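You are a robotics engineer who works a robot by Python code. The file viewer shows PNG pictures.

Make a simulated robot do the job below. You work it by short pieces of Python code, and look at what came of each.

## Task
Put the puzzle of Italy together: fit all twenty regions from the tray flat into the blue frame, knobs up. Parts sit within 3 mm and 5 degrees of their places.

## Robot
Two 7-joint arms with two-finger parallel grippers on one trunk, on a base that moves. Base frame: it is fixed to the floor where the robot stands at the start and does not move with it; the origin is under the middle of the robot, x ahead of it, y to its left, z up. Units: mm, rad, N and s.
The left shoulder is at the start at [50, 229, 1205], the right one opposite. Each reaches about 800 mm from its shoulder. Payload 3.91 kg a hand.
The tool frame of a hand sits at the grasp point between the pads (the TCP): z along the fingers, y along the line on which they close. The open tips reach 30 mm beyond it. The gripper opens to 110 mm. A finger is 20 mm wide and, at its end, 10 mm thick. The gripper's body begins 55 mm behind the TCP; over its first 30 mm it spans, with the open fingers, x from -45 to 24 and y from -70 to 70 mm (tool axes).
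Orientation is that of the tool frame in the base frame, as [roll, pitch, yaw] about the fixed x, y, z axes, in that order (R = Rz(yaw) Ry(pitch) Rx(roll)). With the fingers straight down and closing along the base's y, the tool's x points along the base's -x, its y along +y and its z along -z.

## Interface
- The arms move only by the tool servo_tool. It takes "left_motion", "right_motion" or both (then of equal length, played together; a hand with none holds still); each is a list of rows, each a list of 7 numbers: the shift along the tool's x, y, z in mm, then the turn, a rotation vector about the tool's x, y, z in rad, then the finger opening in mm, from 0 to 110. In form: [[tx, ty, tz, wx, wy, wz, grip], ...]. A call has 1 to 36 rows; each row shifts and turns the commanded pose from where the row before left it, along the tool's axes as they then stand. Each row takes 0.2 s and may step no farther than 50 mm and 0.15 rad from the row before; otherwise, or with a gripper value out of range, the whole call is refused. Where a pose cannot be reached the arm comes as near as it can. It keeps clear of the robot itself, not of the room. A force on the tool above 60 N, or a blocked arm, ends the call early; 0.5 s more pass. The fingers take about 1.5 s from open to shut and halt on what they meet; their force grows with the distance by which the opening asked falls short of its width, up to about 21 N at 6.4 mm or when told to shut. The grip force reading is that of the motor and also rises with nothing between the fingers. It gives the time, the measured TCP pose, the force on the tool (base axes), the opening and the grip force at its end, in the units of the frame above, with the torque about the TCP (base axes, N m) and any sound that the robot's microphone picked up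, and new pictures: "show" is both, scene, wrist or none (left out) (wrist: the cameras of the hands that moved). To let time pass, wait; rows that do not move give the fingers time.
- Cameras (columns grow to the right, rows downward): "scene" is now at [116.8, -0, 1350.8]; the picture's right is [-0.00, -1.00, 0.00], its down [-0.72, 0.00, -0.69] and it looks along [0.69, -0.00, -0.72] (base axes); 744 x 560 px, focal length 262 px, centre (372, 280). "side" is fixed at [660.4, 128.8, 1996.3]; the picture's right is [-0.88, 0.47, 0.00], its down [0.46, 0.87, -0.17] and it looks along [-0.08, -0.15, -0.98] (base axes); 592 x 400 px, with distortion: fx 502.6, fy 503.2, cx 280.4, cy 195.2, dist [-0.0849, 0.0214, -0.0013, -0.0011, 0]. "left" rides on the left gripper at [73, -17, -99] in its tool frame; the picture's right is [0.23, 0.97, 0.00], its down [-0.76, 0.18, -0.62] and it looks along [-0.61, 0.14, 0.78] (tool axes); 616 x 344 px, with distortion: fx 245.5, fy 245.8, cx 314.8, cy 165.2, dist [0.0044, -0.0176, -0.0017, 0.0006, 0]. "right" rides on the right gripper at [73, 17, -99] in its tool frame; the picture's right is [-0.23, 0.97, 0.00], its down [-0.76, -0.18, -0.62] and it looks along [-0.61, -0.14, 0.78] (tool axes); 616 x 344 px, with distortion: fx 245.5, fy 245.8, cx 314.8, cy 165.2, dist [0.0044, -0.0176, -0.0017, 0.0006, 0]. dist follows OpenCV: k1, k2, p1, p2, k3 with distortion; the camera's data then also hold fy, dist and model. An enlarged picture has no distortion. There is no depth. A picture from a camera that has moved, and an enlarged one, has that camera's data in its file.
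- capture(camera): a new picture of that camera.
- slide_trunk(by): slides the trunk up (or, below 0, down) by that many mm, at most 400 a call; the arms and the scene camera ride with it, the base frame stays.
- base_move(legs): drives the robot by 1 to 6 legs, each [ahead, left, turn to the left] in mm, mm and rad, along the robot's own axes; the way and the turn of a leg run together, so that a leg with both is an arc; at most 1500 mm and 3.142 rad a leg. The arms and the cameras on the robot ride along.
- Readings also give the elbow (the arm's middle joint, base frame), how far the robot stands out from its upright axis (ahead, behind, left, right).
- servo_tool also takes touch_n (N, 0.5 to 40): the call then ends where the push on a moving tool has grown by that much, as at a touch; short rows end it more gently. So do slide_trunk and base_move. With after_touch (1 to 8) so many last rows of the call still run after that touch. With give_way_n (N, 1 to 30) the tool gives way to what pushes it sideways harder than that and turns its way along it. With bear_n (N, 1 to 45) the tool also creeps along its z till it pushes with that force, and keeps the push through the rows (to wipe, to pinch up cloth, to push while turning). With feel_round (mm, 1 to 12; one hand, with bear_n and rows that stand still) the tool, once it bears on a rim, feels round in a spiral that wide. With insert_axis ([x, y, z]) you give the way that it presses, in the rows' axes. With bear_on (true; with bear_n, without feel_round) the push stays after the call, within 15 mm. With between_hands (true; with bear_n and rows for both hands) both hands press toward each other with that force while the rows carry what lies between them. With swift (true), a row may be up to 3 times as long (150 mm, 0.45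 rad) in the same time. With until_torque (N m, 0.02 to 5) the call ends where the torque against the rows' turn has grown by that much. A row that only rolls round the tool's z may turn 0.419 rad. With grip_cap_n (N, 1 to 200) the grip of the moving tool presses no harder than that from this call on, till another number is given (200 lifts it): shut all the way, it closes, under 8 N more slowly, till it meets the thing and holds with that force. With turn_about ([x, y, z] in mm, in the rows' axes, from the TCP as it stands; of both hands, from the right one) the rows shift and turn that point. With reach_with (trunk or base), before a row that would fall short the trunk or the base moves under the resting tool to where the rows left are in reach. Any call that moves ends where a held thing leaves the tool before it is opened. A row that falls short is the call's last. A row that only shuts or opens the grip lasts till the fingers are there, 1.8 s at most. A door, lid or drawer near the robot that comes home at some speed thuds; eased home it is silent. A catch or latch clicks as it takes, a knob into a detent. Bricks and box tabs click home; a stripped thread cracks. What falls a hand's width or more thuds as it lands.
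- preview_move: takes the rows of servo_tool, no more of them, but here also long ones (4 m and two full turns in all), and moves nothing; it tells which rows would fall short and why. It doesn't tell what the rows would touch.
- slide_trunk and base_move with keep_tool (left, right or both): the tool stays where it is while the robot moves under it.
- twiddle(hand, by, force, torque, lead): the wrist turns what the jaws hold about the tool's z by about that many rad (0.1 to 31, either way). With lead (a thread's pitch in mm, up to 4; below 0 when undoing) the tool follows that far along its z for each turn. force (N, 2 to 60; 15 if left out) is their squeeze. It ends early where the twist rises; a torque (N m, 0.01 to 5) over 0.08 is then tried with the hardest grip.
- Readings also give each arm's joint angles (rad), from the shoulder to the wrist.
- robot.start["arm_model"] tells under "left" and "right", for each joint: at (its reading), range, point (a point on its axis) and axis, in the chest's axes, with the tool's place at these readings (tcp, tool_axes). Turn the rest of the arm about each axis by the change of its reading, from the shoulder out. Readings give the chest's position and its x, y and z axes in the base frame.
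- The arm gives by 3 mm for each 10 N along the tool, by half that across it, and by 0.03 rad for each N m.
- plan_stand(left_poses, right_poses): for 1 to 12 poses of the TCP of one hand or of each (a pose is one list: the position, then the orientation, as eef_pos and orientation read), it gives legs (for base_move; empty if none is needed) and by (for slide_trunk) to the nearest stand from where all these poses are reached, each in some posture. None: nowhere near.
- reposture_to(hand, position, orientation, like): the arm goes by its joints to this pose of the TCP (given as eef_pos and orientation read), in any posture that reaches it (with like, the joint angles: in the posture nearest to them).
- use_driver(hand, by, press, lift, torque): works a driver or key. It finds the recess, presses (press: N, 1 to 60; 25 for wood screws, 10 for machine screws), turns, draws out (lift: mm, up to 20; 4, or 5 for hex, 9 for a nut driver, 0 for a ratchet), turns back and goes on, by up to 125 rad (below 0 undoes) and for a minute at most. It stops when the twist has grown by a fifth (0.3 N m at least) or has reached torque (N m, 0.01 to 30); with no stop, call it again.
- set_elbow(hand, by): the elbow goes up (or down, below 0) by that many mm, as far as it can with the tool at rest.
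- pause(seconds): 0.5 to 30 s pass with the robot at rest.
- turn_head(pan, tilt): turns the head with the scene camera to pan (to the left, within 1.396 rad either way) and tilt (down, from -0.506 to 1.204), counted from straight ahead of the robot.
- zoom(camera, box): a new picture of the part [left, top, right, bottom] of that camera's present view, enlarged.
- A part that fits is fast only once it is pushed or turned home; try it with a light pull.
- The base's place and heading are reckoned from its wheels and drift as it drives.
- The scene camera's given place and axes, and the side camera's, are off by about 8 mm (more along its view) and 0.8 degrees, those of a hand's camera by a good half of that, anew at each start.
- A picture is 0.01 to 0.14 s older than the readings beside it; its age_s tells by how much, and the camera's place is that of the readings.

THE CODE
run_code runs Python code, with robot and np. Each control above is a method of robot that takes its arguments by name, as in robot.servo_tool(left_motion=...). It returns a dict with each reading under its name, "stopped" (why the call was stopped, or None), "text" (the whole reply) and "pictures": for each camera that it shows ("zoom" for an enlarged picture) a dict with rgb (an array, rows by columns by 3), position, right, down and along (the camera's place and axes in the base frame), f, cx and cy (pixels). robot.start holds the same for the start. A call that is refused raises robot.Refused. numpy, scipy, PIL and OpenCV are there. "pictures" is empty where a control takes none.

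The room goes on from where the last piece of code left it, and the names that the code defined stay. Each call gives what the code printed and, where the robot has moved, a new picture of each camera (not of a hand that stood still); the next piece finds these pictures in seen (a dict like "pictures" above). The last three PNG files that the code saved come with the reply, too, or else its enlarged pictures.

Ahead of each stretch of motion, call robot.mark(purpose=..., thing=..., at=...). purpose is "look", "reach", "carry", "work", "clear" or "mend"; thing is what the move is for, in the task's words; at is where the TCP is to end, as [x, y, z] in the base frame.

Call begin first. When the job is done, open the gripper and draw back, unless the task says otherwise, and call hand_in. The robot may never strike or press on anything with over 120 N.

Request:
begin()

```text
The code runs in /workdir/runs/start0.
time_s: 0.0
left_eef_pos: [479.7, 167.5, 1199.1]
left_orientation: [3.141, 0.001, 3.141]
left_ft_force: [-0.4, 0.1, 0.1]
left_moment: [-0.02, 0.0, -0.01]
left_opening: 109.9
left_grip_force: 0.1
left_joint angles: [2.321, 0.534, -2.089, 1.518, -0.941, 1.541, -2.337]
left_elbow: [257.5, 372.8, 1386.5]
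right_eef_pos: [379.8, -170.8, 1173.2]
right_orientation: [3.14, 0.0, -3.141]
right_ft_force: [0.1, 0.7, -0.4]
right_moment: [-0.01, -0.01, -0.03]
right_opening: 109.9
right_grip_force: 0.1
right_joint angles: [1.642, 0.742, -1.114, 1.97, -1.306, 2.011, -1.841]
right_elbow: [287.5, -425.0, 1231.8]
trunk travel left (down, up): [-425.0, 78.0]
robot x, y, heading: [-1.7, 1.1, 0.005]
stands out: [526.0, 295.0, 445.0, 494.0]
chest position: [-0.9, 0.5, 1205.0]
chest axes: [[1.0, 0.0, 0.0], [0.0, 1.0, 0.0], [0.0, 0.0, 1.0]]
head pan, tilt: [0.0, 0.808]
at 0 s; pictures: scene, right, left, side
```

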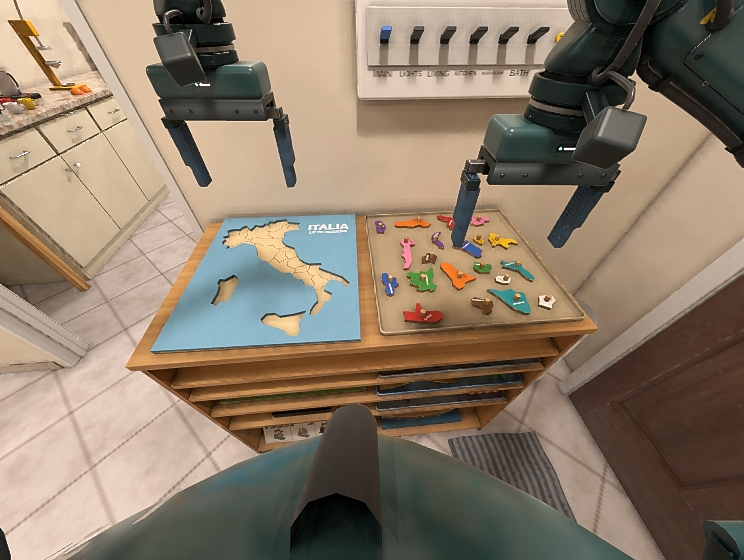

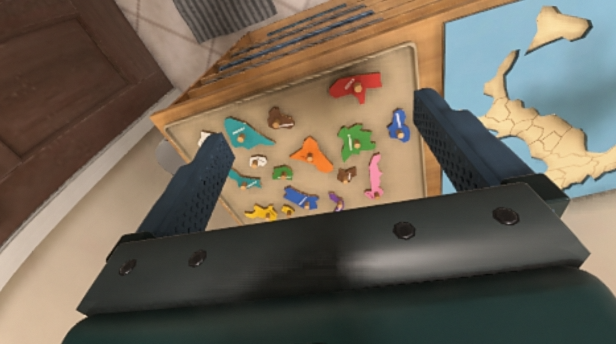

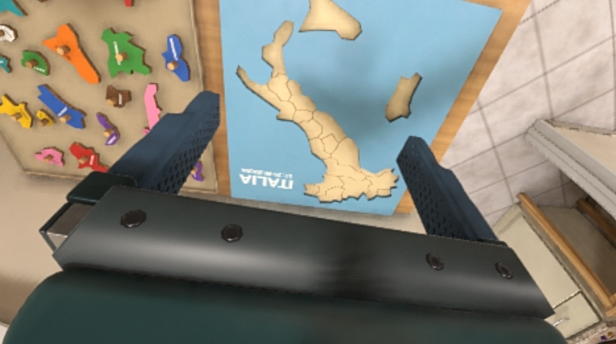

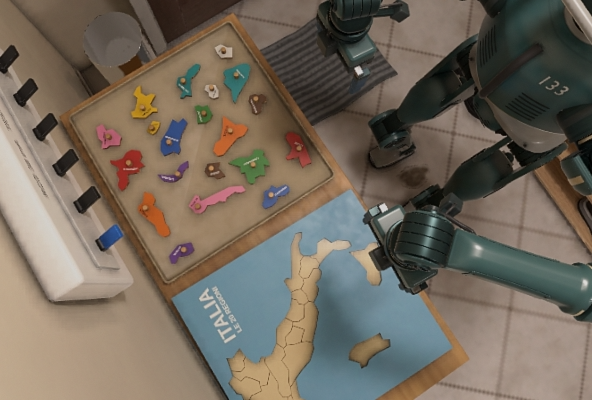

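```python
import numpy as np, cv2, json
from PIL import Image
print(robot.start.keys())
for k,v in robot.start['pictures'].items():
    print(k,{a:(b if a!='rgb' else b.shape) for a,b in v.items()})
print(robot.start['arm_model'])
z1=robot.zoom(camera='scene',box=[140,200,380,370])
z2=robot.zoom(camera='scene',box=[355,190,605,350])
z3=robot.zoom(camera='side',box=[50,10,360,300])
for z in (z1,z2,z3):
    print({a:(b if a!='rgb' else b.shape) for a,b in z['pictures']['zoom'].items()})
```

```text
dict_keys(['stopped', 'text', 'time_s', 'left_eef_pos', 'left_orientation', 'left_ft_force', 'left_moment', 'left_opening', 'left_grip_force', 'left_joint angles', 'left_elbow', 'right_eef_pos', 'right_orientation', 'right_ft_force', 'right_moment', 'right_opening', 'right_grip_force', 'right_joint angles', 'right_elbow', 'trunk travel left (down, up)', 'robot x, y, heading', 'stands out', 'chest position', 'chest axes', 'head pan, tilt', 'pictures', 'arm_model'])
scene {'position': array([ 116.8,   -0. , 1350.8]), 'right': array([-5.e-04, -1.e+00,  0.e+00]), 'down': array([-7.234e-01,  4.000e-04, -6.905e-01]), 'along': array([ 6.905e-01, -4.000e-04, -7.234e-01]), 'f': 261.9, 'cx': 372.0, 'cy': 280.0, 'age_s': 0.02, 'rgb': (560, 744, 3)}
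right {'position': array([ 307.1, -153.8, 1272. ]), 'right': array([ 2.274e-01,  9.737e-01, -4.000e-04]), 'down': array([ 0.762 , -0.1777,  0.6228]), 'along': array([ 0.6064, -0.142 , -0.7825]), 'f': 245.5, 'cx': 314.8, 'cy': 165.2, 'fy': 245.8, 'dist': array([ 0.0044, -0.0176, -0.0017,  0.0006,  0.    ]), 'model': 'radial', 'age_s': 0.036, 'rgb': (344, 616, 3)}
left {'position': array([ 404.5,  150. , 1297.2]), 'right': array([-2.266e-01,  9.740e-01,  1.000e-04]), 'down': array([0.7617, 0.1772, 0.6233]), 'along': array([ 0.607 ,  0.1414, -0.782 ]), 'f': 245.5, 'cx': 314.8, 'cy': 165.2, 'fy': 245.8, 'dist': array([ 0.0044, -0.0176, -0.0017,  0.0006,  0.    ]), 'model': 'radial', 'age_s': 0.023, 'rgb': (344, 616, 3)}
side {'position': array([ 660.4,  128.8, 1996.3]), 'right': array([-0.8843,  0.4668,  0.    ]), 'down': array([ 0.4597,  0.8707, -0.1747]), 'along': array([-0.0816, -0.1545, -0.9846]), 'f': 502.6, 'cx': 280.4, 'cy': 195.2, 'fy': 503.2, 'dist': array([-0.0849,  0.0214, -0.0013, -0.0011,  0.    ]), 'model': 'radial', 'age_s': 0.032, 'rgb': (400, 592, 3)}
{'left': {'at': [2.32129, 0.5339, -2.08881, 1.51774, -0.94021, 1.5413, -2.33734], 'range': [[-1.15192, 2.96706], [-0.40143, 2.56563], [-2.56563, 2.56563], [0.03491, 2.51327], [-2.86234, 2.86234], [-2.00713, 2.00713], [-3.00197, 3.00197]], 'point': [[50.0, 164.6, 0.0], [50.0, 229.0, 0.0], [108.5, 276.3, 54.6], [258.4, 371.8, 180.8], [336.8, 313.7, 189.8], [478.3, 166.8, 183.8], [478.3, 166.8, 128.8]], 'axis': [[0.0, -1.0, 0.0], [-0.682, 0.0, 0.7313], [-0.6295, -0.5089, -0.5871], [0.4083, 0.4262, -0.8072], [-0.6936, 0.7198, 0.0293], [0.7201, 0.6939, 0.0001], [-0.0002, 0.0, 1.0]], 'slides': [False, False, False, False, False, False, False], 'tcp': [478.4, 166.8, -6.2], 'tool_axes': [[-1.0, -0.0003, -0.0002], [-0.0003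, 1.0, 0.0], [0.0002, 0.0, -1.0]]}, 'right': {'at': [1.64201, 0.74176, -1.11317, 1.97083, -1.30603, 2.00992, -1.8408], 'range': [[-1.15192, 2.96706], [-0.40143, 2.56563], [-2.56563, 2.56563], [0.03491, 2.51327], [-2.86234, 2.86234], [-2.00713, 2.00713], [-3.00197, 3.00197]], 'point': [[50.0, -164.6, 0.0], [50.0, -229.0, 0.0], [118.4, -291.8, 4.9], [289.4, -425.2, 25.9], [330.6, -348.8, 71.5], [379.9, -170.8, 158.2], [379.9, -170.8, 103.2]], 'axis': [[0.0, -1.0, 0.0], [0.0711, 0.0, -0.9975], [0.7354, -0.6756, 0.0524], [-0.3616, -0.3258, 0.8736], [0.2414, 0.8723, 0.4252], [-0.9638, 0.2667, 0.0], [0.0, 0.0, -1.0]], 'slides': [False, False, False, False, False, False, False], 'tcp': [379.9, -170.8, -31.8], 'tool_axes': [[-1.0, 0.0, 0.0], [0.0, 1.0, 0.0], [0.0, 0.0, -1.0]]}}
{'position': array([ 116.8,   -0. , 1350.8]), 'right': array([-5.e-04, -1.e+00,  0.e+00]), 'down': array([-7.234e-01,  4.000e-04, -6.905e-01]), 'along': array([ 6.905e-01, -4.000e-04, -7.234e-01]), 'f': 811.8, 'cx': 719.2, 'cy': 264.5, 'age_s': 0.02, 'rgb': (560, 744, 3)}
{'position': array([ 116.8,   -0. , 1350.8]), 'right': array([-5.e-04, -1.e+00,  0.e+00]), 'down': array([-7.234e-01,  4.000e-04, -6.905e-01]), 'along': array([ 6.905e-01, -4.000e-04, -7.234e-01]), 'f': 779.4, 'cx': 50.6, 'cy': 309.8, 'age_s': 0.02, 'rgb': (560, 744, 3)}
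{'position': array([ 660.4,  128.8, 1996.3]), 'right': array([-0.8843,  0.4668,  0.    ]), 'down': array([ 0.4597,  0.8707, -0.1747]), 'along': array([-0.0816, -0.1545, -0.9846]), 'f': 675.8, 'cx': 400.5, 'cy': 254.9, 'age_s': 0.032, 'rgb': (399, 592, 3)}
at 0 s; pictures: 002_zoom.png, 003_zoom.png, 004_zoom.png
```

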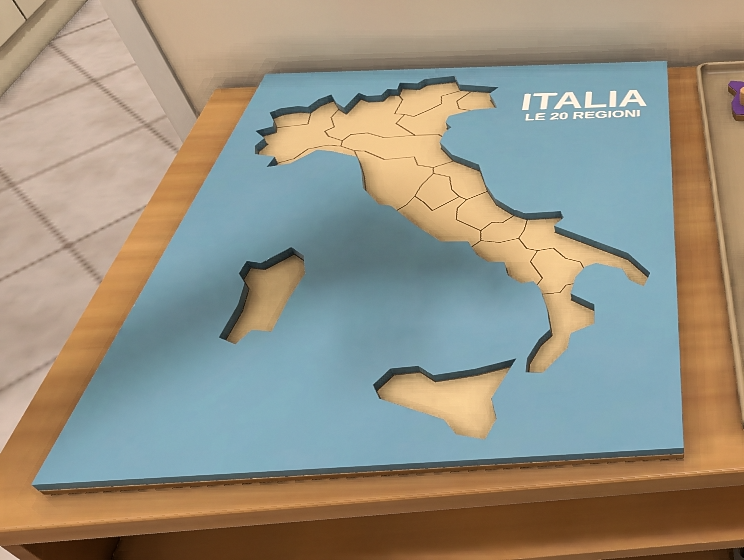

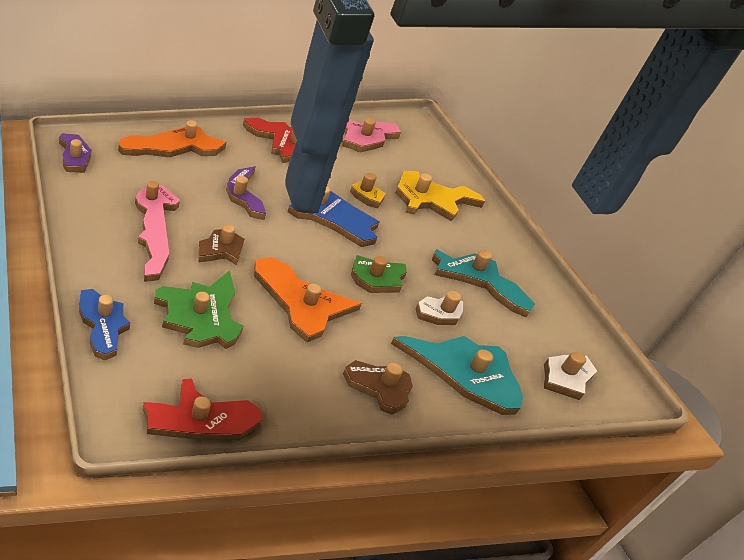

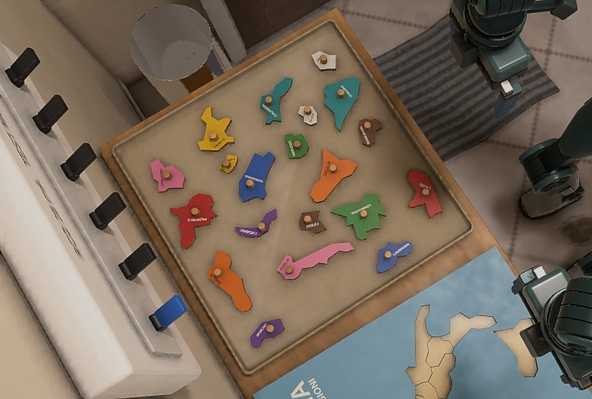

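```python
import pickle, os, time
from scipy.spatial.transform import Rotation as Rot
from scipy.optimize import least_squares
def camR(p): return np.stack([p['right'],p['down'],p['along']]).astype(float)
def orthoR(R):
    u,s,vt=np.linalg.svd(R); return u@vt
def proj(p,X):
    X=np.asarray(X,float); R=orthoR(camR(p)); c=(X-p['position'])@R.T
    x=c[...,0]/c[...,2]; y=c[...,1]/c[...,2]
    if 'dist' in p and p['dist'] is not None:
        k1,k2,p1,p2,k3=p['dist']; r2=x*x+y*y; rad=1+k1*r2+k2*r2*r2+k3*r2**3
        x,y=x*rad+2*p1*x*y+p2*(r2+2*x*x), y*rad+p1*(r2+2*y*y)+2*p2*x*y
    return np.stack([p['f']*x+p['cx'],p.get('fy',p['f'])*y+p['cy']],-1)
def ray(p,uv):
    uv=np.asarray(uv,float)
    x=(uv[...,0]-p['cx'])/p['f']; y=(uv[...,1]-p['cy'])/p.get('fy',p['f'])
    if 'dist' in p and p['dist'] is not None:
        k1,k2,p1,p2,k3=p['dist']; x0,y0=x.copy(),y.copy()
        for i in range(15):
            r2=x*x+y*y; rad=1+k1*r2+k2*r2*r2+k3*r2**3
            x=(x0-(2*p1*x*y+p2*(r2+2*x*x)))/rad; y=(y0-(p1*(r2+2*y*y)+2*p2*x*y))/rad
    d=np.stack([x,y,np.ones_like(x)],-1)@orthoR(camR(p))
    return d/np.linalg.norm(d,axis=-1,keepdims=True)
def hit(p,uv,z):
    d=ray(p,uv); t=(z-p['position'][2])/d[...,2]
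    return p['position']+d*t[...,None]
def tri(obs):
    A=np.zeros((3,3));b=np.zeros(3)
    for p,uv in obs:
        d=ray(p,uv); M=np.eye(3)-np.outer(d,d); A+=M;b+=M@p['position']
    X=np.linalg.solve(A,b)
    return X,[float(np.linalg.norm(np.cross(X-p['position'],ray(p,uv)))) for p,uv in obs]
def save(name,img): Image.fromarray(np.ascontiguousarray(img)).save(name)
def zoom(cam,box): return robot.zoom(camera=cam,box=[float(b) for b in box])['pictures']['zoom']
t0=time.time()
T={}
T['side']=[]
for y in range(0,400-60,55):
    for x in range(50,480-80,85):
        T['side'].append(zoom('side',[x,y,x+99,y+67]))
print(time.time()-t0)
T['scene']=[]
for y in [200,265]:
    for x in range(130,600-100,100):
        T['scene'].append(zoom('scene',[x,y,x+124,y+93]))
print(time.time()-t0)
print([ (t['f'],t['cx'],t['cy'],t['rgb'].shape) for t in T['side'][:3]])
save('a.png',T['side'][12]['rgb']);save('b.png',T['scene'][0]['rgb'])
```

```text
21.82341694831848
28.396578073501587
[(2827.4, 1334.7, 1126.0, (399, 592, 3)), (2882.1, 853.6, 1137.0, (399, 592, 3)), (2919.9, 359.4, 1146.1, (399, 592, 3))]
at 0 s; pictures: a.png, b.png
```

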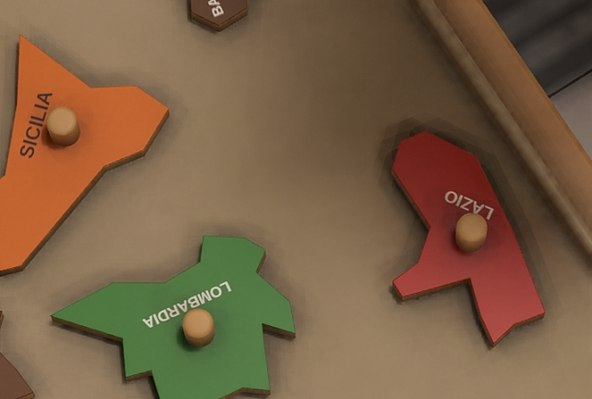

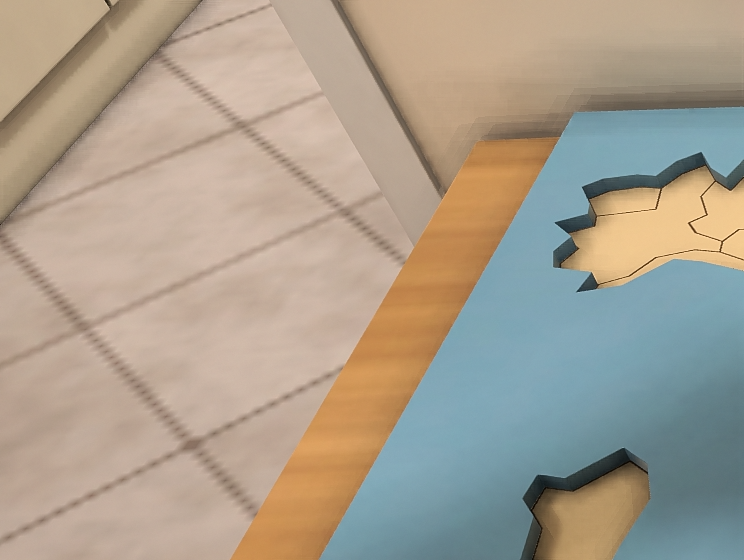

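```python
Z1,Z2,Z3=[z['pictures']['zoom'] for z in (z1,z2,z3)]
print(tri([(Z1,(683,449)),(Z3,(499,247))]))
print(tri([(Z2,(482,357)),(Z3,(340.5,92))]))
print(tri([(Z2,(76,145)),(Z3,(269,328))]))
print(tri([(Z2,(201,404)),(Z3,(425,189))]))
t0=time.time()
T['left']=[];T['right']=[]
for y in range(0,220,50):
    for x in range(0,520,90):
        if y>150 and x<150: continue
        T['left'].append(zoom('left',[x,y,x+103,y+57.5]))
for y in range(30,220,50):
    for x in range(150,600,90):
        T['right'].append(zoom('right',[x,y,min(x+103,616),y+57.5]))
print(time.time()-t0)
def ortho(tiles,z,xr,yr,res,fix=None):
    # rows: x from max to min; cols: y from max to min
    xs=np.arange(xr[1],xr[0],-res); ys=np.arange(yr[1],yr[0],-res)
    X,Y=np.meshgrid(xs,ys,indexing='ij'); P=np.stack([X,Y,np.full_like(X,z)],-1)
    out=np.zeros(X.shape+(3,),np.float32); W=np.zeros(X.shape,np.float32)
    for t in tiles:
        tt=fix(t) if fix else t
        uv=proj(tt,P).astype(np.float32)-0.5*PIXOFF; h,w=t['rgb'].shape[:2]
        wt=np.minimum(np.minimum(uv[...,0],w-1-uv[...,0]),np.minimum(uv[...,1],h-1-uv[...,1]))
        wt=np.clip(wt,0,30)
        if wt.max()<=0: continue
        im=cv2.remap(t['rgb'],uv[...,0],uv[...,1],cv2.INTER_LINEAR).astype(np.float32)
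        out+=im*wt[...,None];W+=wt
    return (out/np.maximum(W,1e-6)[...,None]).astype(np.uint8)
PIXOFF=1.0
```

```text
(array([410.35982867,  20.91478994, 860.95564502]), [3.8186372242350326, 3.8186372242350526])
(array([ 525.11820779, -353.60018379,  867.74586856]), [3.382518216827597, 3.3825182168271497])
(array([816.76393421, -33.82802963, 872.96552245]), [6.521041773791718, 6.52104177379167])
(array([ 476.46251243, -122.44180646,  871.06725621]), [7.302087595013058, 7.302087595012977])
25.823848485946655
at 0 s; pictures: 093_zoom.png, 094_zoom.png, 095_zoom.png
```

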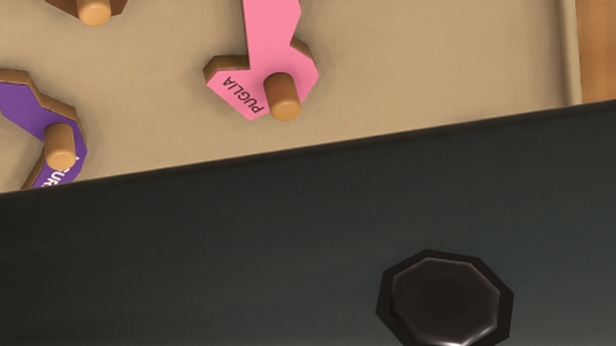

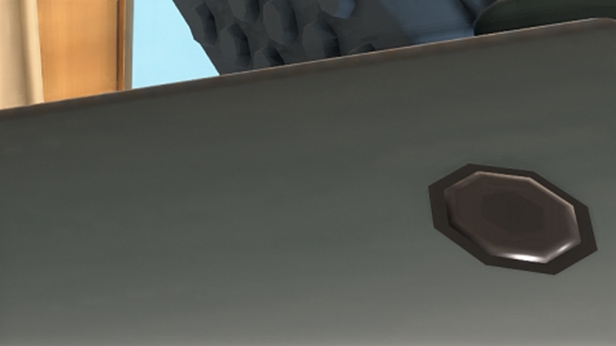

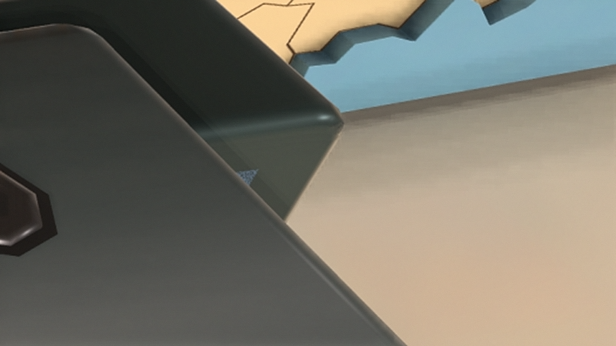

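```python
XR=(380,920);YR=(-480,500)
for c in ['side','scene','left','right']:
    o=ortho(T[c],860,XR,YR,0.6); save(f'o_{c}.png',o)
print(o.shape)
pickle.dump(T,open('T0.pkl','wb'))
```

```text
(900, 1634, 3)
at 0 s; pictures: o_scene.png, o_left.png, o_right.png
```

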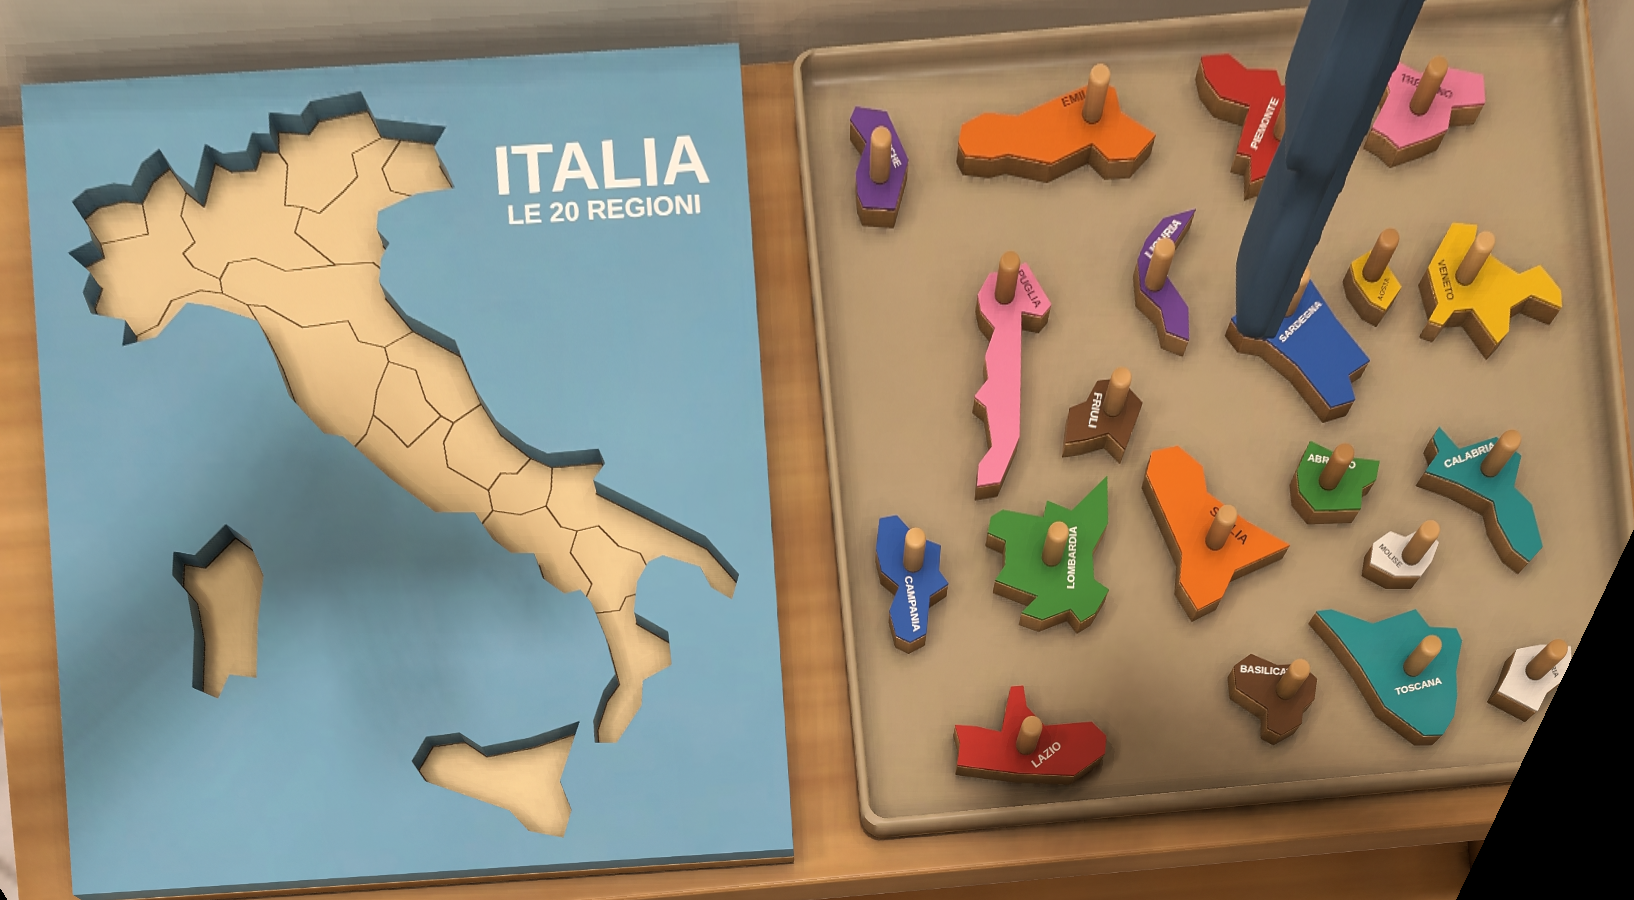

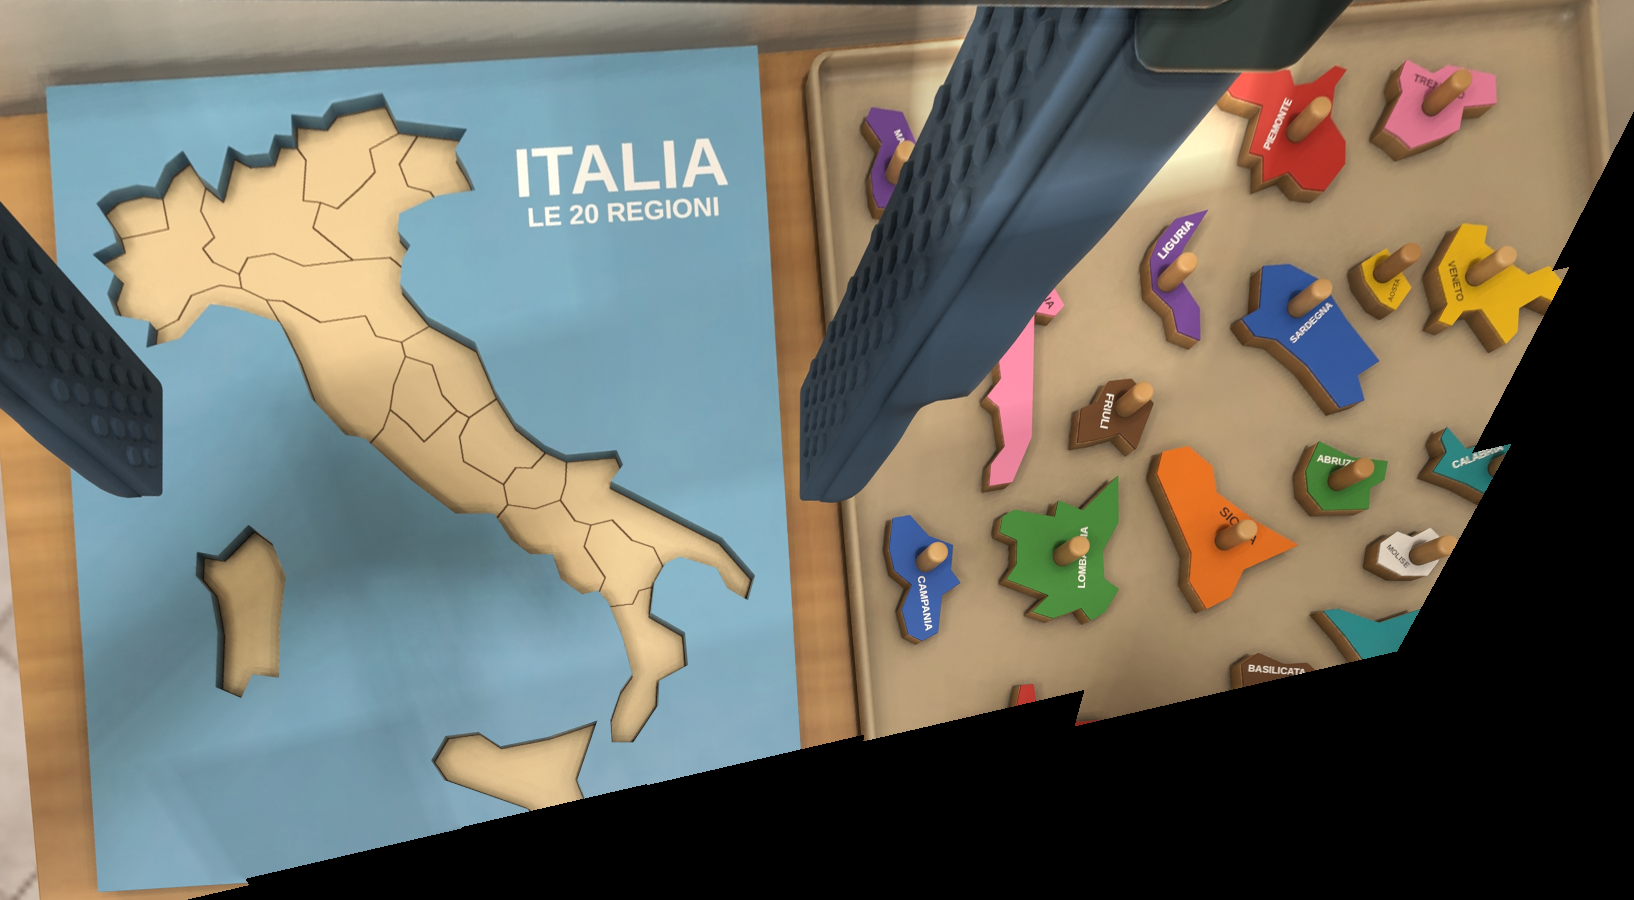

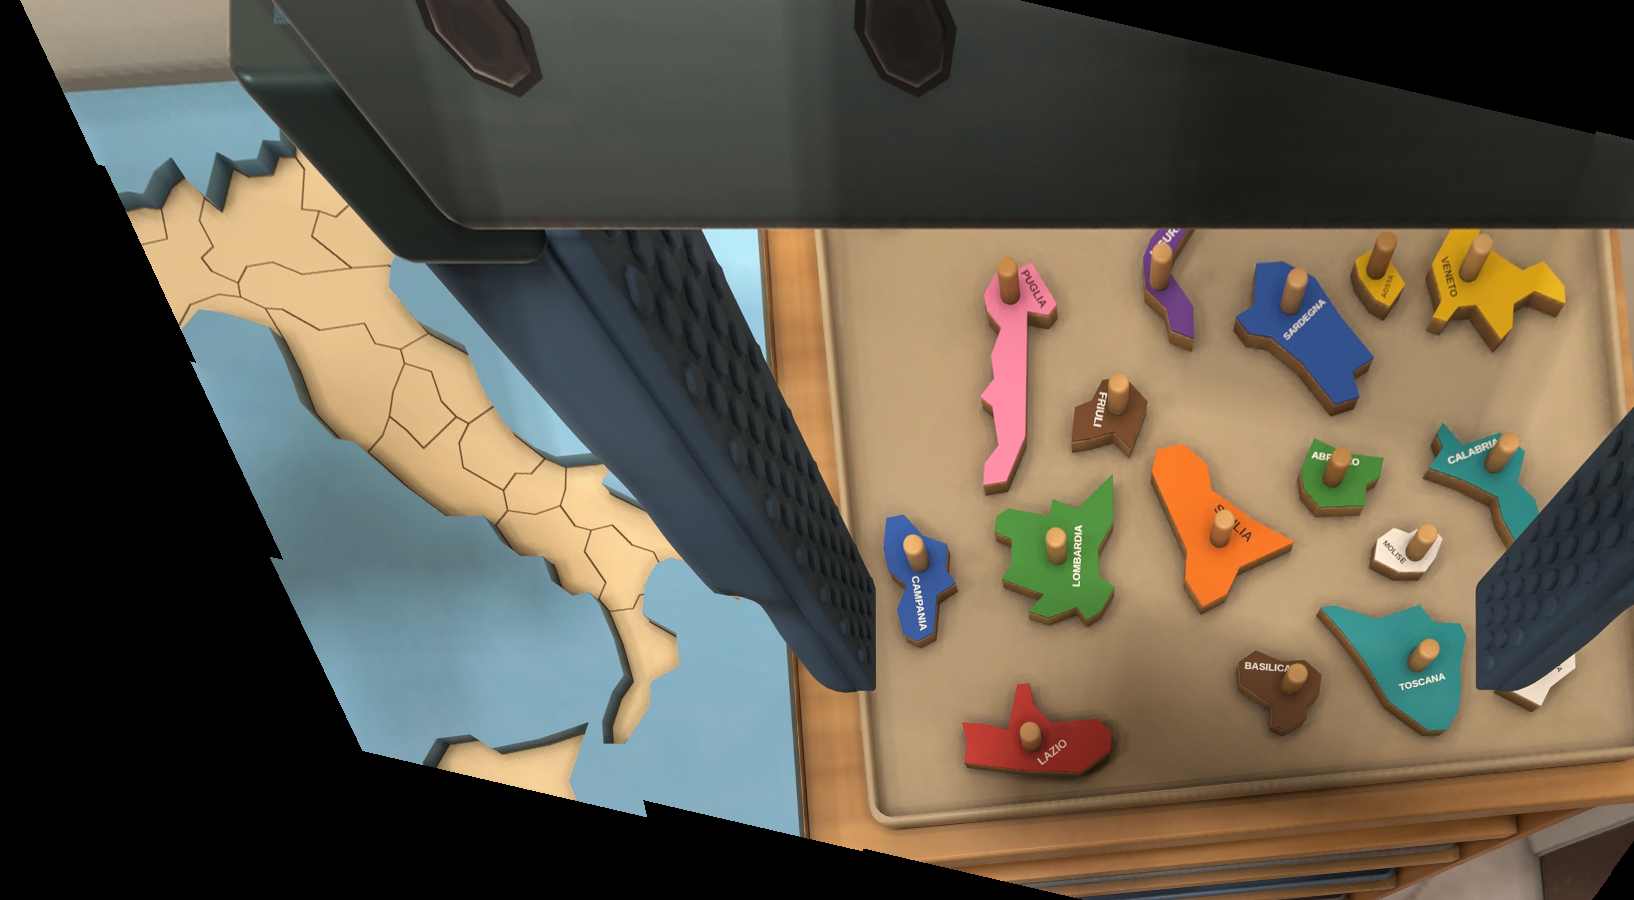

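View /workdir/runs/start0/o_side.png

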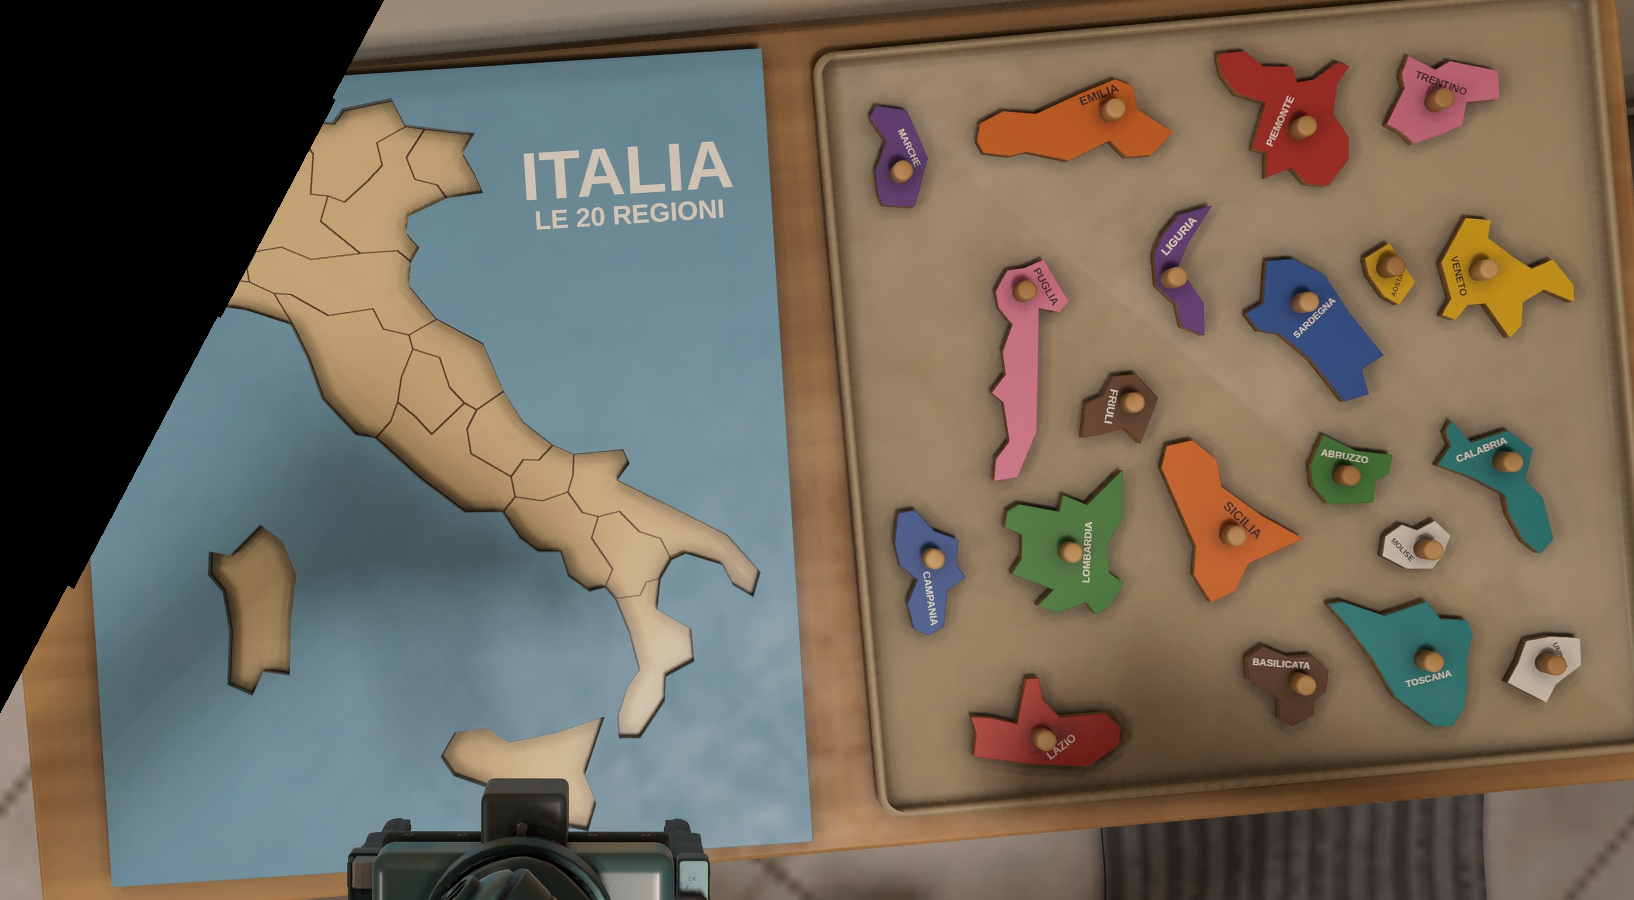

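```python
a=zoom('side',[330,0,592,260]); save('a.png',a['rgb'])
b=zoom('scene',[340,0,600,120]); save('b.png',b['rgb'])
c=zoom('side',[0,30,180,310]); save('c.png',c['rgb'])
PA,PB,PC=a,b,c
print(robot.start['text'])
for poses in ([[860,-385,895,np.pi,0,np.pi]],[[860,-385,895,np.pi,0,np.pi],[480,-140,895,np.pi,0,np.pi]],[[860,-385,895,np.pi,0,np.pi],[790,420,895,np.pi,0,np.pi]]):
    try: print(robot.plan_stand(right_poses=poses)['text'])
    except Exception as e: print(e)
```

```text
time_s: 0.0
left_eef_pos: [479.7, 167.5, 1199.1]
left_orientation: [3.141, 0.001, 3.141]
left_ft_force: [-0.4, 0.1, 0.1]
left_moment: [-0.02, 0.0, -0.01]
left_opening: 109.9
left_grip_force: 0.1
left_joint angles: [2.321, 0.534, -2.089, 1.518, -0.941, 1.541, -2.337]
left_elbow: [257.5, 372.8, 1386.5]
right_eef_pos: [379.8, -170.8, 1173.2]
right_orientation: [3.14, 0.0, -3.141]
right_ft_force: [0.1, 0.7, -0.4]
right_moment: [-0.01, -0.01, -0.03]
right_opening: 109.9
right_grip_force: 0.1
right_joint angles: [1.642, 0.742, -1.114, 1.97, -1.306, 2.011, -1.841]
right_elbow: [287.5, -425.0, 1231.8]
trunk travel left (down, up): [-425.0, 78.0]
robot x, y, heading: [-1.7, 1.1, 0.005]
stands out: [526.0, 295.0, 445.0, 494.0]
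chest position: [-0.9, 0.5, 1205.0]
chest axes: [[1.0, 0.0, 0.0], [0.0, 1.0, 0.0], [0.0, 0.0, 1.0]]
head pan, tilt: [0.0, 0.808]
legs: [[75.0, -225.0, 0.0], [0.0, 0.0, 1.047]]
by: -100.0
legs: [[75.0, -225.0, 0.0], [0.0, 0.0, 1.047]]
by: -100.0
legs: None
by: None
at 0 s; pictures: scene, side, a.png, b.png, c.png
```

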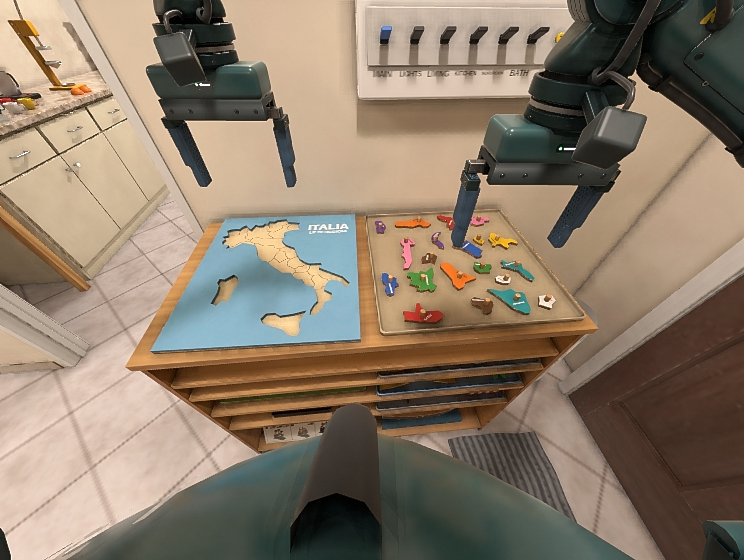

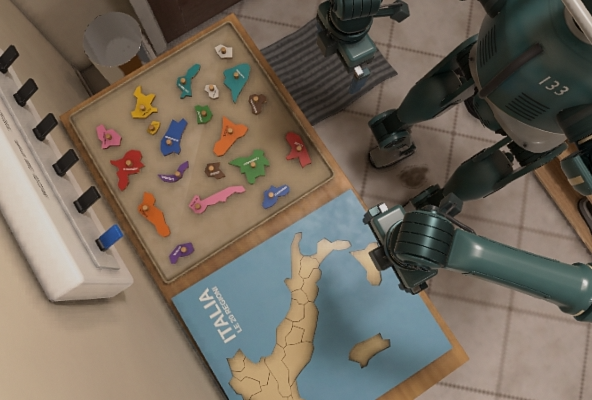

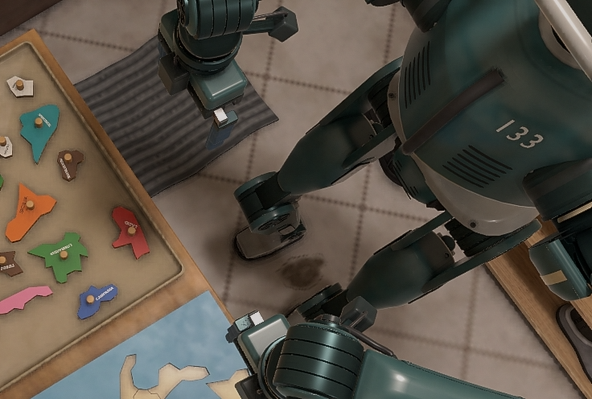

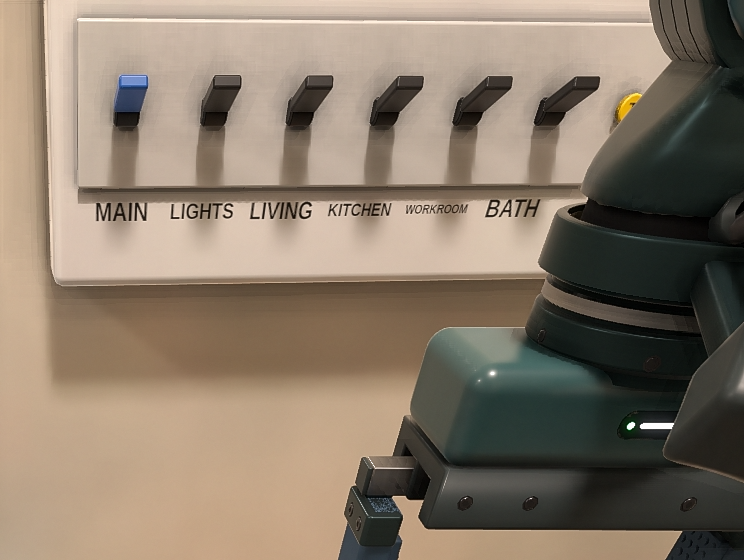

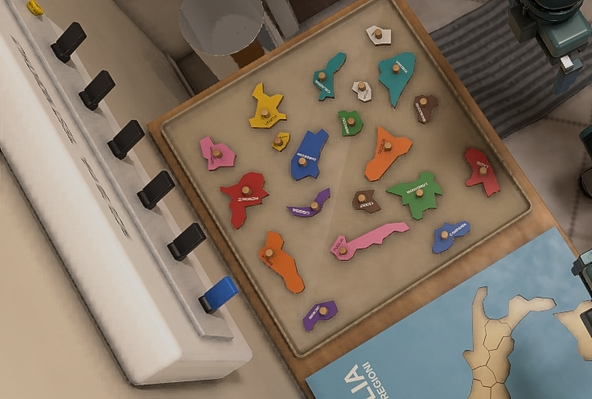

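```python
print('main tip',tri([(PB,(133,78)),(PC,(231,286))]))
print('bath tip',tri([(PB,(586,80)),(PC,(78,28))]))
print('panel bottom-left front',tri([(PB,(56,284)),(PC,(182,352))]))
print('plate bottom-left',tri([(PB,(79,186)),(PC,(205,337))]))
print('plate top-left',tri([(PB,(78,20)),(PC,(205,337))]))
print('toe',hit(PA,(240,245),30),'knee',hit(PA,(295,170),480),hit(PA,(355,285),480),'chest',hit(PA,(405,150),1050))
S=robot.start['pictures']
print('table corners',hit(S['scene'],(126,367),850),hit(S['scene'],(599,328),850),hit(S['side'],(469,358),850),hit(S['side'],(233,13),850),hit(S['side'],(59,118),850))
for uv in [(570,393),(744,548),(560,385),(88,347),(75,367),(0,372)]:
    print(uv,hit(S['scene'],uv,0))
print(hit(S['side'],(535,165),100),hit(S['side'],(592,262),100))
```

```text
main tip (array([ 822.4731246 ,  -31.73129993, 1322.58105443]), [3.366243011772224, 3.366243011772242])
bath tip (array([ 852.29135988, -352.81635584, 1320.6885836 ]), [2.459942323731614, 2.4599423237316516])
panel bottom-left front (array([ 931.66106876,    4.08536252, 1188.35276565]), [28.684661850740408, 28.684661850740383])
plate bottom-left (array([ 882.91370978,   -2.12972513, 1259.88884515]), [11.999324527123678, 11.999324527123726])
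plate top-left (array([ 856.65554243,    6.04441599, 1349.52260886]), [2.9116306188775196, 2.9116306188775547])
toe [  98.66276932 -140.40353827   30.        ] knee [  40.95117233 -167.62446465  480.        ] [ 57.65596303 107.78444175 480.        ] chest [ 128.68652601  -11.46343493 1050.        ]
table corners [353.69408307 493.6030184  850.        ] [ 445.26080489 -510.90012679  850.        ] [364.66948055 473.1529212  850.        ] [ 454.28113133 -515.35671219  850.        ] [ 951.04739036 -468.75665277  850.        ]
(570, 393) [  616.71362832 -1000.22983539     0.        ]
(744, 548) [   69.09065152 -1341.79604892     0.        ]
(560, 385) [ 657.1245561  -969.76965946    0.        ]
(88, 347) [ 876.22837992 1627.10979267    0.        ]
(75, 367) [ 755.91693095 1607.47727023    0.        ]
(0, 372) [ 728.09440947 1986.02217116    0.        ]
[-445.914998    195.86242613  100.        ] [-441.91705249  628.32287326  100.        ]
at 0 s; pictures: none, as the robot has not moved
```

```python
def ps(hand,pts,z=900,yaw=np.pi):
    poses=[[p[0],p[1],z,np.pi,0,yaw] for p in pts]
    try:
        r=robot.plan_stand(**{hand+'_poses':poses}); return r['legs'],r['by']
    except Exception as e: return str(e)
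for hand in ('right','left'):
    for pts in ([(700,0)],[(800,0)],[(860,0)],[(900,0)],[(940,0)],[(980,0)],[(760,-334),(791,413)],[(861,-364),(824,293)],[(759,-390),(785,275)],[(523,-358),(704,287)],[(599,-240),(458,176)]):
        print(hand,pts,ps(hand,pts))
a=zoom('side',[350,20,592,230]); save('a.png',np.clip(a['rgb']*2.0,0,255).astype(np.uint8)); PA=a
b=zoom('side',[350,90,480,200]); save('b.png',np.clip(b['rgb']*2.0,0,255).astype(np.uint8)); PB2=b
```

```text
right [(700, 0)] ([[75.0, 75.0, 0.0], [0.0, 0.0, 0.524]], 0.0)
right [(800, 0)] ([[75.0, 75.0, 0.0], [0.0, 0.0, 1.047]], -100.0)
right [(860, 0)] ([[75.0, 75.0, 0.0], [0.0, 0.0, 1.047]], -100.0)
right [(900, 0)] (None, None)
right [(940, 0)] (None, None)
right [(980, 0)] (None, None)
right [(760, -334), (791, 413)] (None, None)
right [(861, -364), (824, 293)] (None, None)
right [(759, -390), (785, 275)] (None, None)
right [(523, -358), (704, 287)] ([[75.0, 75.0, 0.0], [0.0, 0.0, 1.047]], -100.0)
right [(599, -240), (458, 176)] ([[75.0, 75.0, 0.0]], 0.0)
left [(700, 0)] ([[75.0, -75.0, 0.0], [0.0, 0.0, -0.524]], 0.0)
left [(800, 0)] ([[75.0, -75.0, 0.0], [0.0, 0.0, -1.047]], -100.0)
left [(860, 0)] ([[75.0, -75.0, 0.0], [0.0, 0.0, -1.047]], -100.0)
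left [(900, 0)] (None, None)
left [(940, 0)] (None, None)
left [(980, 0)] (None, None)
left [(760, -334), (791, 413)] (None, None)
left [(861, -364), (824, 293)] (None, None)
left [(759, -390), (785, 275)] ([[75.0, 0.0, 0.0], [0.0, 0.0, -1.571]], -100.0)
left [(523, -358), (704, 287)] ([[75.0, 0.0, 0.0], [0.0, 0.0, -1.047]], -100.0)
left [(599, -240), (458, 176)] ([[75.0, -225.0, 0.0], [0.0, 0.0, -0.262]], 0.0)
at 0 s; pictures: scene, side, a.png, b.png
```

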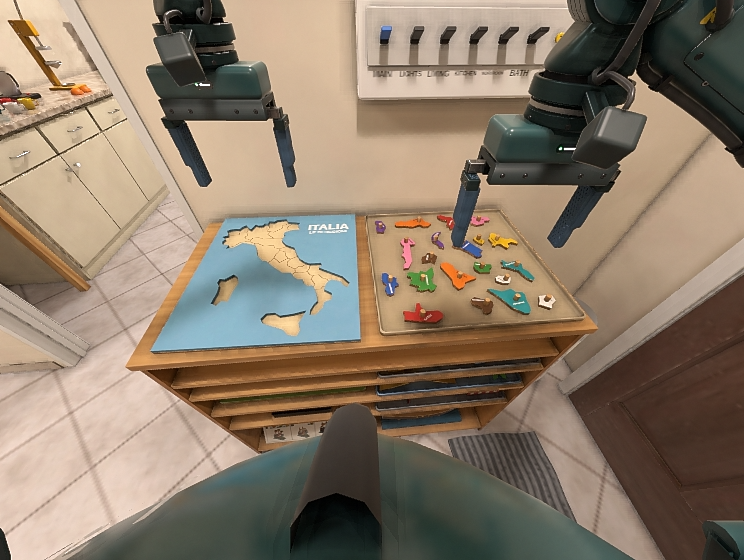

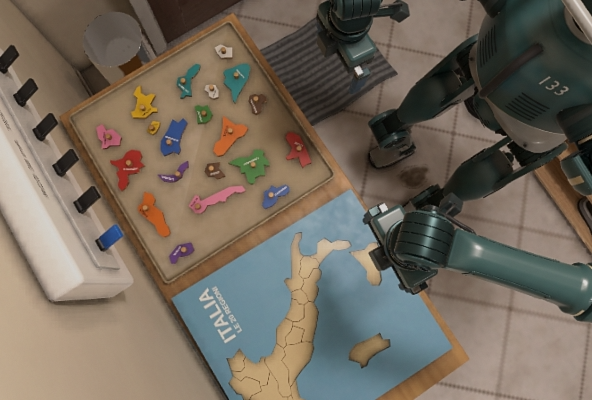

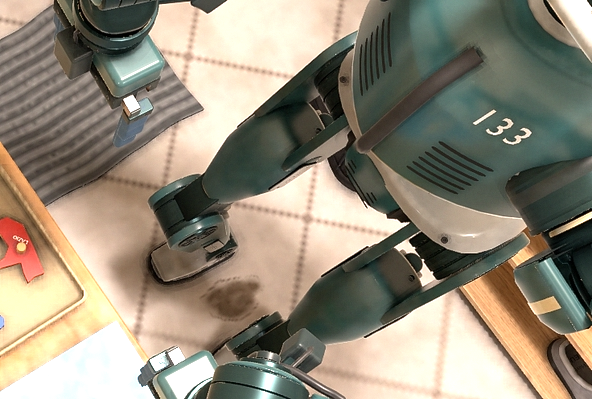

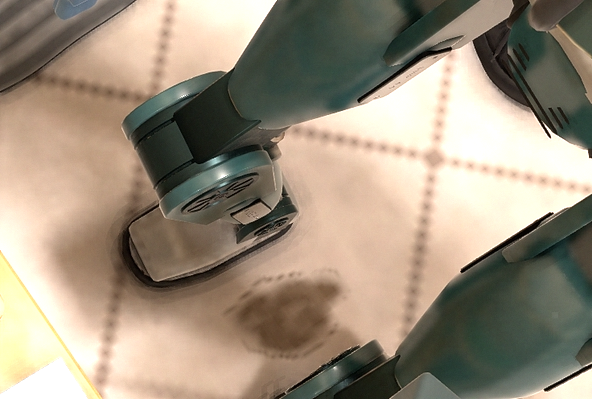

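```python
def hity(p,uv,y):
    d=ray(p,uv); t=(y-p['position'][1])/d[1]; return p['position']+d*t
for uv in [(122,258),(135,215),(150,287),(295,232),(298,205)]: print('foot',uv,hit(PB2,uv,5).round())
for uv in [(125,128),(165,205),(145,160),(222,72),(280,175)]:
    print('knee',uv,[hit(PB2,uv,z).round() for z in (350,400,450,500)])
for uv in [(357,35),(350,60),(340,90),(360,145),(385,210),(440,260),(520,240),(470,280)]:
    print('body',uv,[hit(PA,uv,z).round() for z in (700,800,900,1000)])
AM=robot.start['arm_model']
def fk(hand,q,full=False):
    m=AM[hand]; R=np.eye(3); t=np.zeros(3); pts=[];axs=[]
    for i in range(7):
        a=np.array(m['axis'][i]); a=a/np.linalg.norm(a); p=np.array(m['point'][i])
        pts.append(R@p+t); axs.append(R@a)
        Ri=Rot.from_rotvec(a*(q[i]-m['at'][i])).as_matrix()
        t=R@(p-Ri@p)+t; R=R@Ri
    P=R@np.array(m['tcp'])+t; Rt=R@orthoR(np.array(m['tool_axes']).T)
    return (P,Rt,np.array(pts),np.array(axs)) if full else (P,Rt)
for h in ('left','right'):
    P,Rt,pts,axs=fk(h,np.zeros(7),True); print(h,P.round(),'\n',Rt.round(2),'\n',pts.round(),'\n',axs.round(2))
```

```text
foot (122, 258) [ 113. -143.    5.]
foot (135, 215) [  74. -180.    5.]
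foot (150, 287) [101. -99.   5.]
foot (295, 232) [-78. -77.   5.]
foot (298, 205) [ -97. -103.    5.]
knee (125, 128) [array([ 142., -206.,  350.]), array([ 158., -195.,  400.]), array([ 173., -185.,  450.]), array([ 189., -175.,  500.])]
knee (165, 205) [array([ 146., -122.,  350.]), array([ 161., -114.,  400.]), array([ 177., -107.,  450.]), array([193., -99., 500.])]
knee (145, 160) [array([ 141., -169.,  350.]), array([ 156., -160.,  400.]), array([ 172., -151.,  450.]), array([ 188., -142.,  500.])]
knee (222, 72) [array([  32., -211.,  350.]), array([  51., -201.,  400.]), array([  70., -190.,  450.]), array([  89., -180.,  500.])]
knee (280, 175) [array([ 34., -96., 350.]), array([ 53., -89., 400.]), array([ 72., -83., 450.]), array([ 92., -76., 500.])]
body (357, 35) [array([-159., -219.,  700.]), array([ -96., -192.,  800.]), array([ -32., -165.,  900.]), array([  31., -138., 1000.])]
body (350, 60) [array([-128., -189.,  700.]), array([ -67., -164.,  800.]), array([  -6., -140.,  900.]), array([  55., -115., 1000.])]
body (340, 90) [array([ -89., -155.,  700.]), array([ -31., -133.,  800.]), array([  27., -111.,  900.]), array([  84.,  -89., 1000.])]
body (360, 145) [array([-69., -66., 700.]), array([-13., -51., 800.]), array([ 43., -36., 900.]), array([  99.,  -21., 1000.])]
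body (385, 210) [array([-49.,  36., 700.]), array([  6.,  43., 800.]), array([ 61.,  51., 900.]), array([ 115.,   58., 1000.])]
body (440, 260) [array([-79., 138., 700.]), array([-22., 137., 800.]), array([ 35., 136., 900.]), array([  92.,  136., 1000.])]
body (520, 240) [array([-199.,  167.,  700.]), array([-132.,  164.,  800.]), array([-66., 161., 900.]), array([   0.,  158., 1000.])]
body (470, 280) [array([-101.,  183.,  700.]), array([-43., 179., 800.]), array([ 16., 175., 900.]), array([  75.,  171., 1000.])]
left [  50.  229. -800.] 
 [[-1. -0.  0.]
 [-0.  1. -0.]
 [-0. -0. -1.]] 
 [[  50.  165.    0.]
 [  50.  229.    0.]
 [  50.  229.  -93.]
 [  70.  229. -310.]
 [  50.  229. -406.]
 [  50.  229. -610.]
 [  50.  229. -665.]] 
 [[ 0. -1.  0.]
 [ 1.  0.  0.]
 [-0. -0.  1.]
 [ 0. -1. -0.]
 [ 0.  0.  1.]
 [ 0. -1.  0.]
 [-0.  0.  1.]]
right [  50. -229. -800.] 
 [[-1.  0.  0.]
 [ 0.  1. -0.]
 [-0. -0. -1.]] 
 [[  50. -165.    0.]
 [  50. -229.    0.]
 [  50. -229.  -93.]
 [  70. -229. -310.]
 [  50. -229. -406.]
 [  50. -229. -610.]
 [  50. -229. -665.]] 
 [[ 0. -1.  0.]
 [-1.  0.  0.]
 [-0. -0. -1.]
 [-0. -1.  0.]
 [ 0. -0. -1.]
 [-0. -1.  0.]
 [ 0. -0. -1.]]
at 0 s; pictures: none, as the robot has not moved
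```

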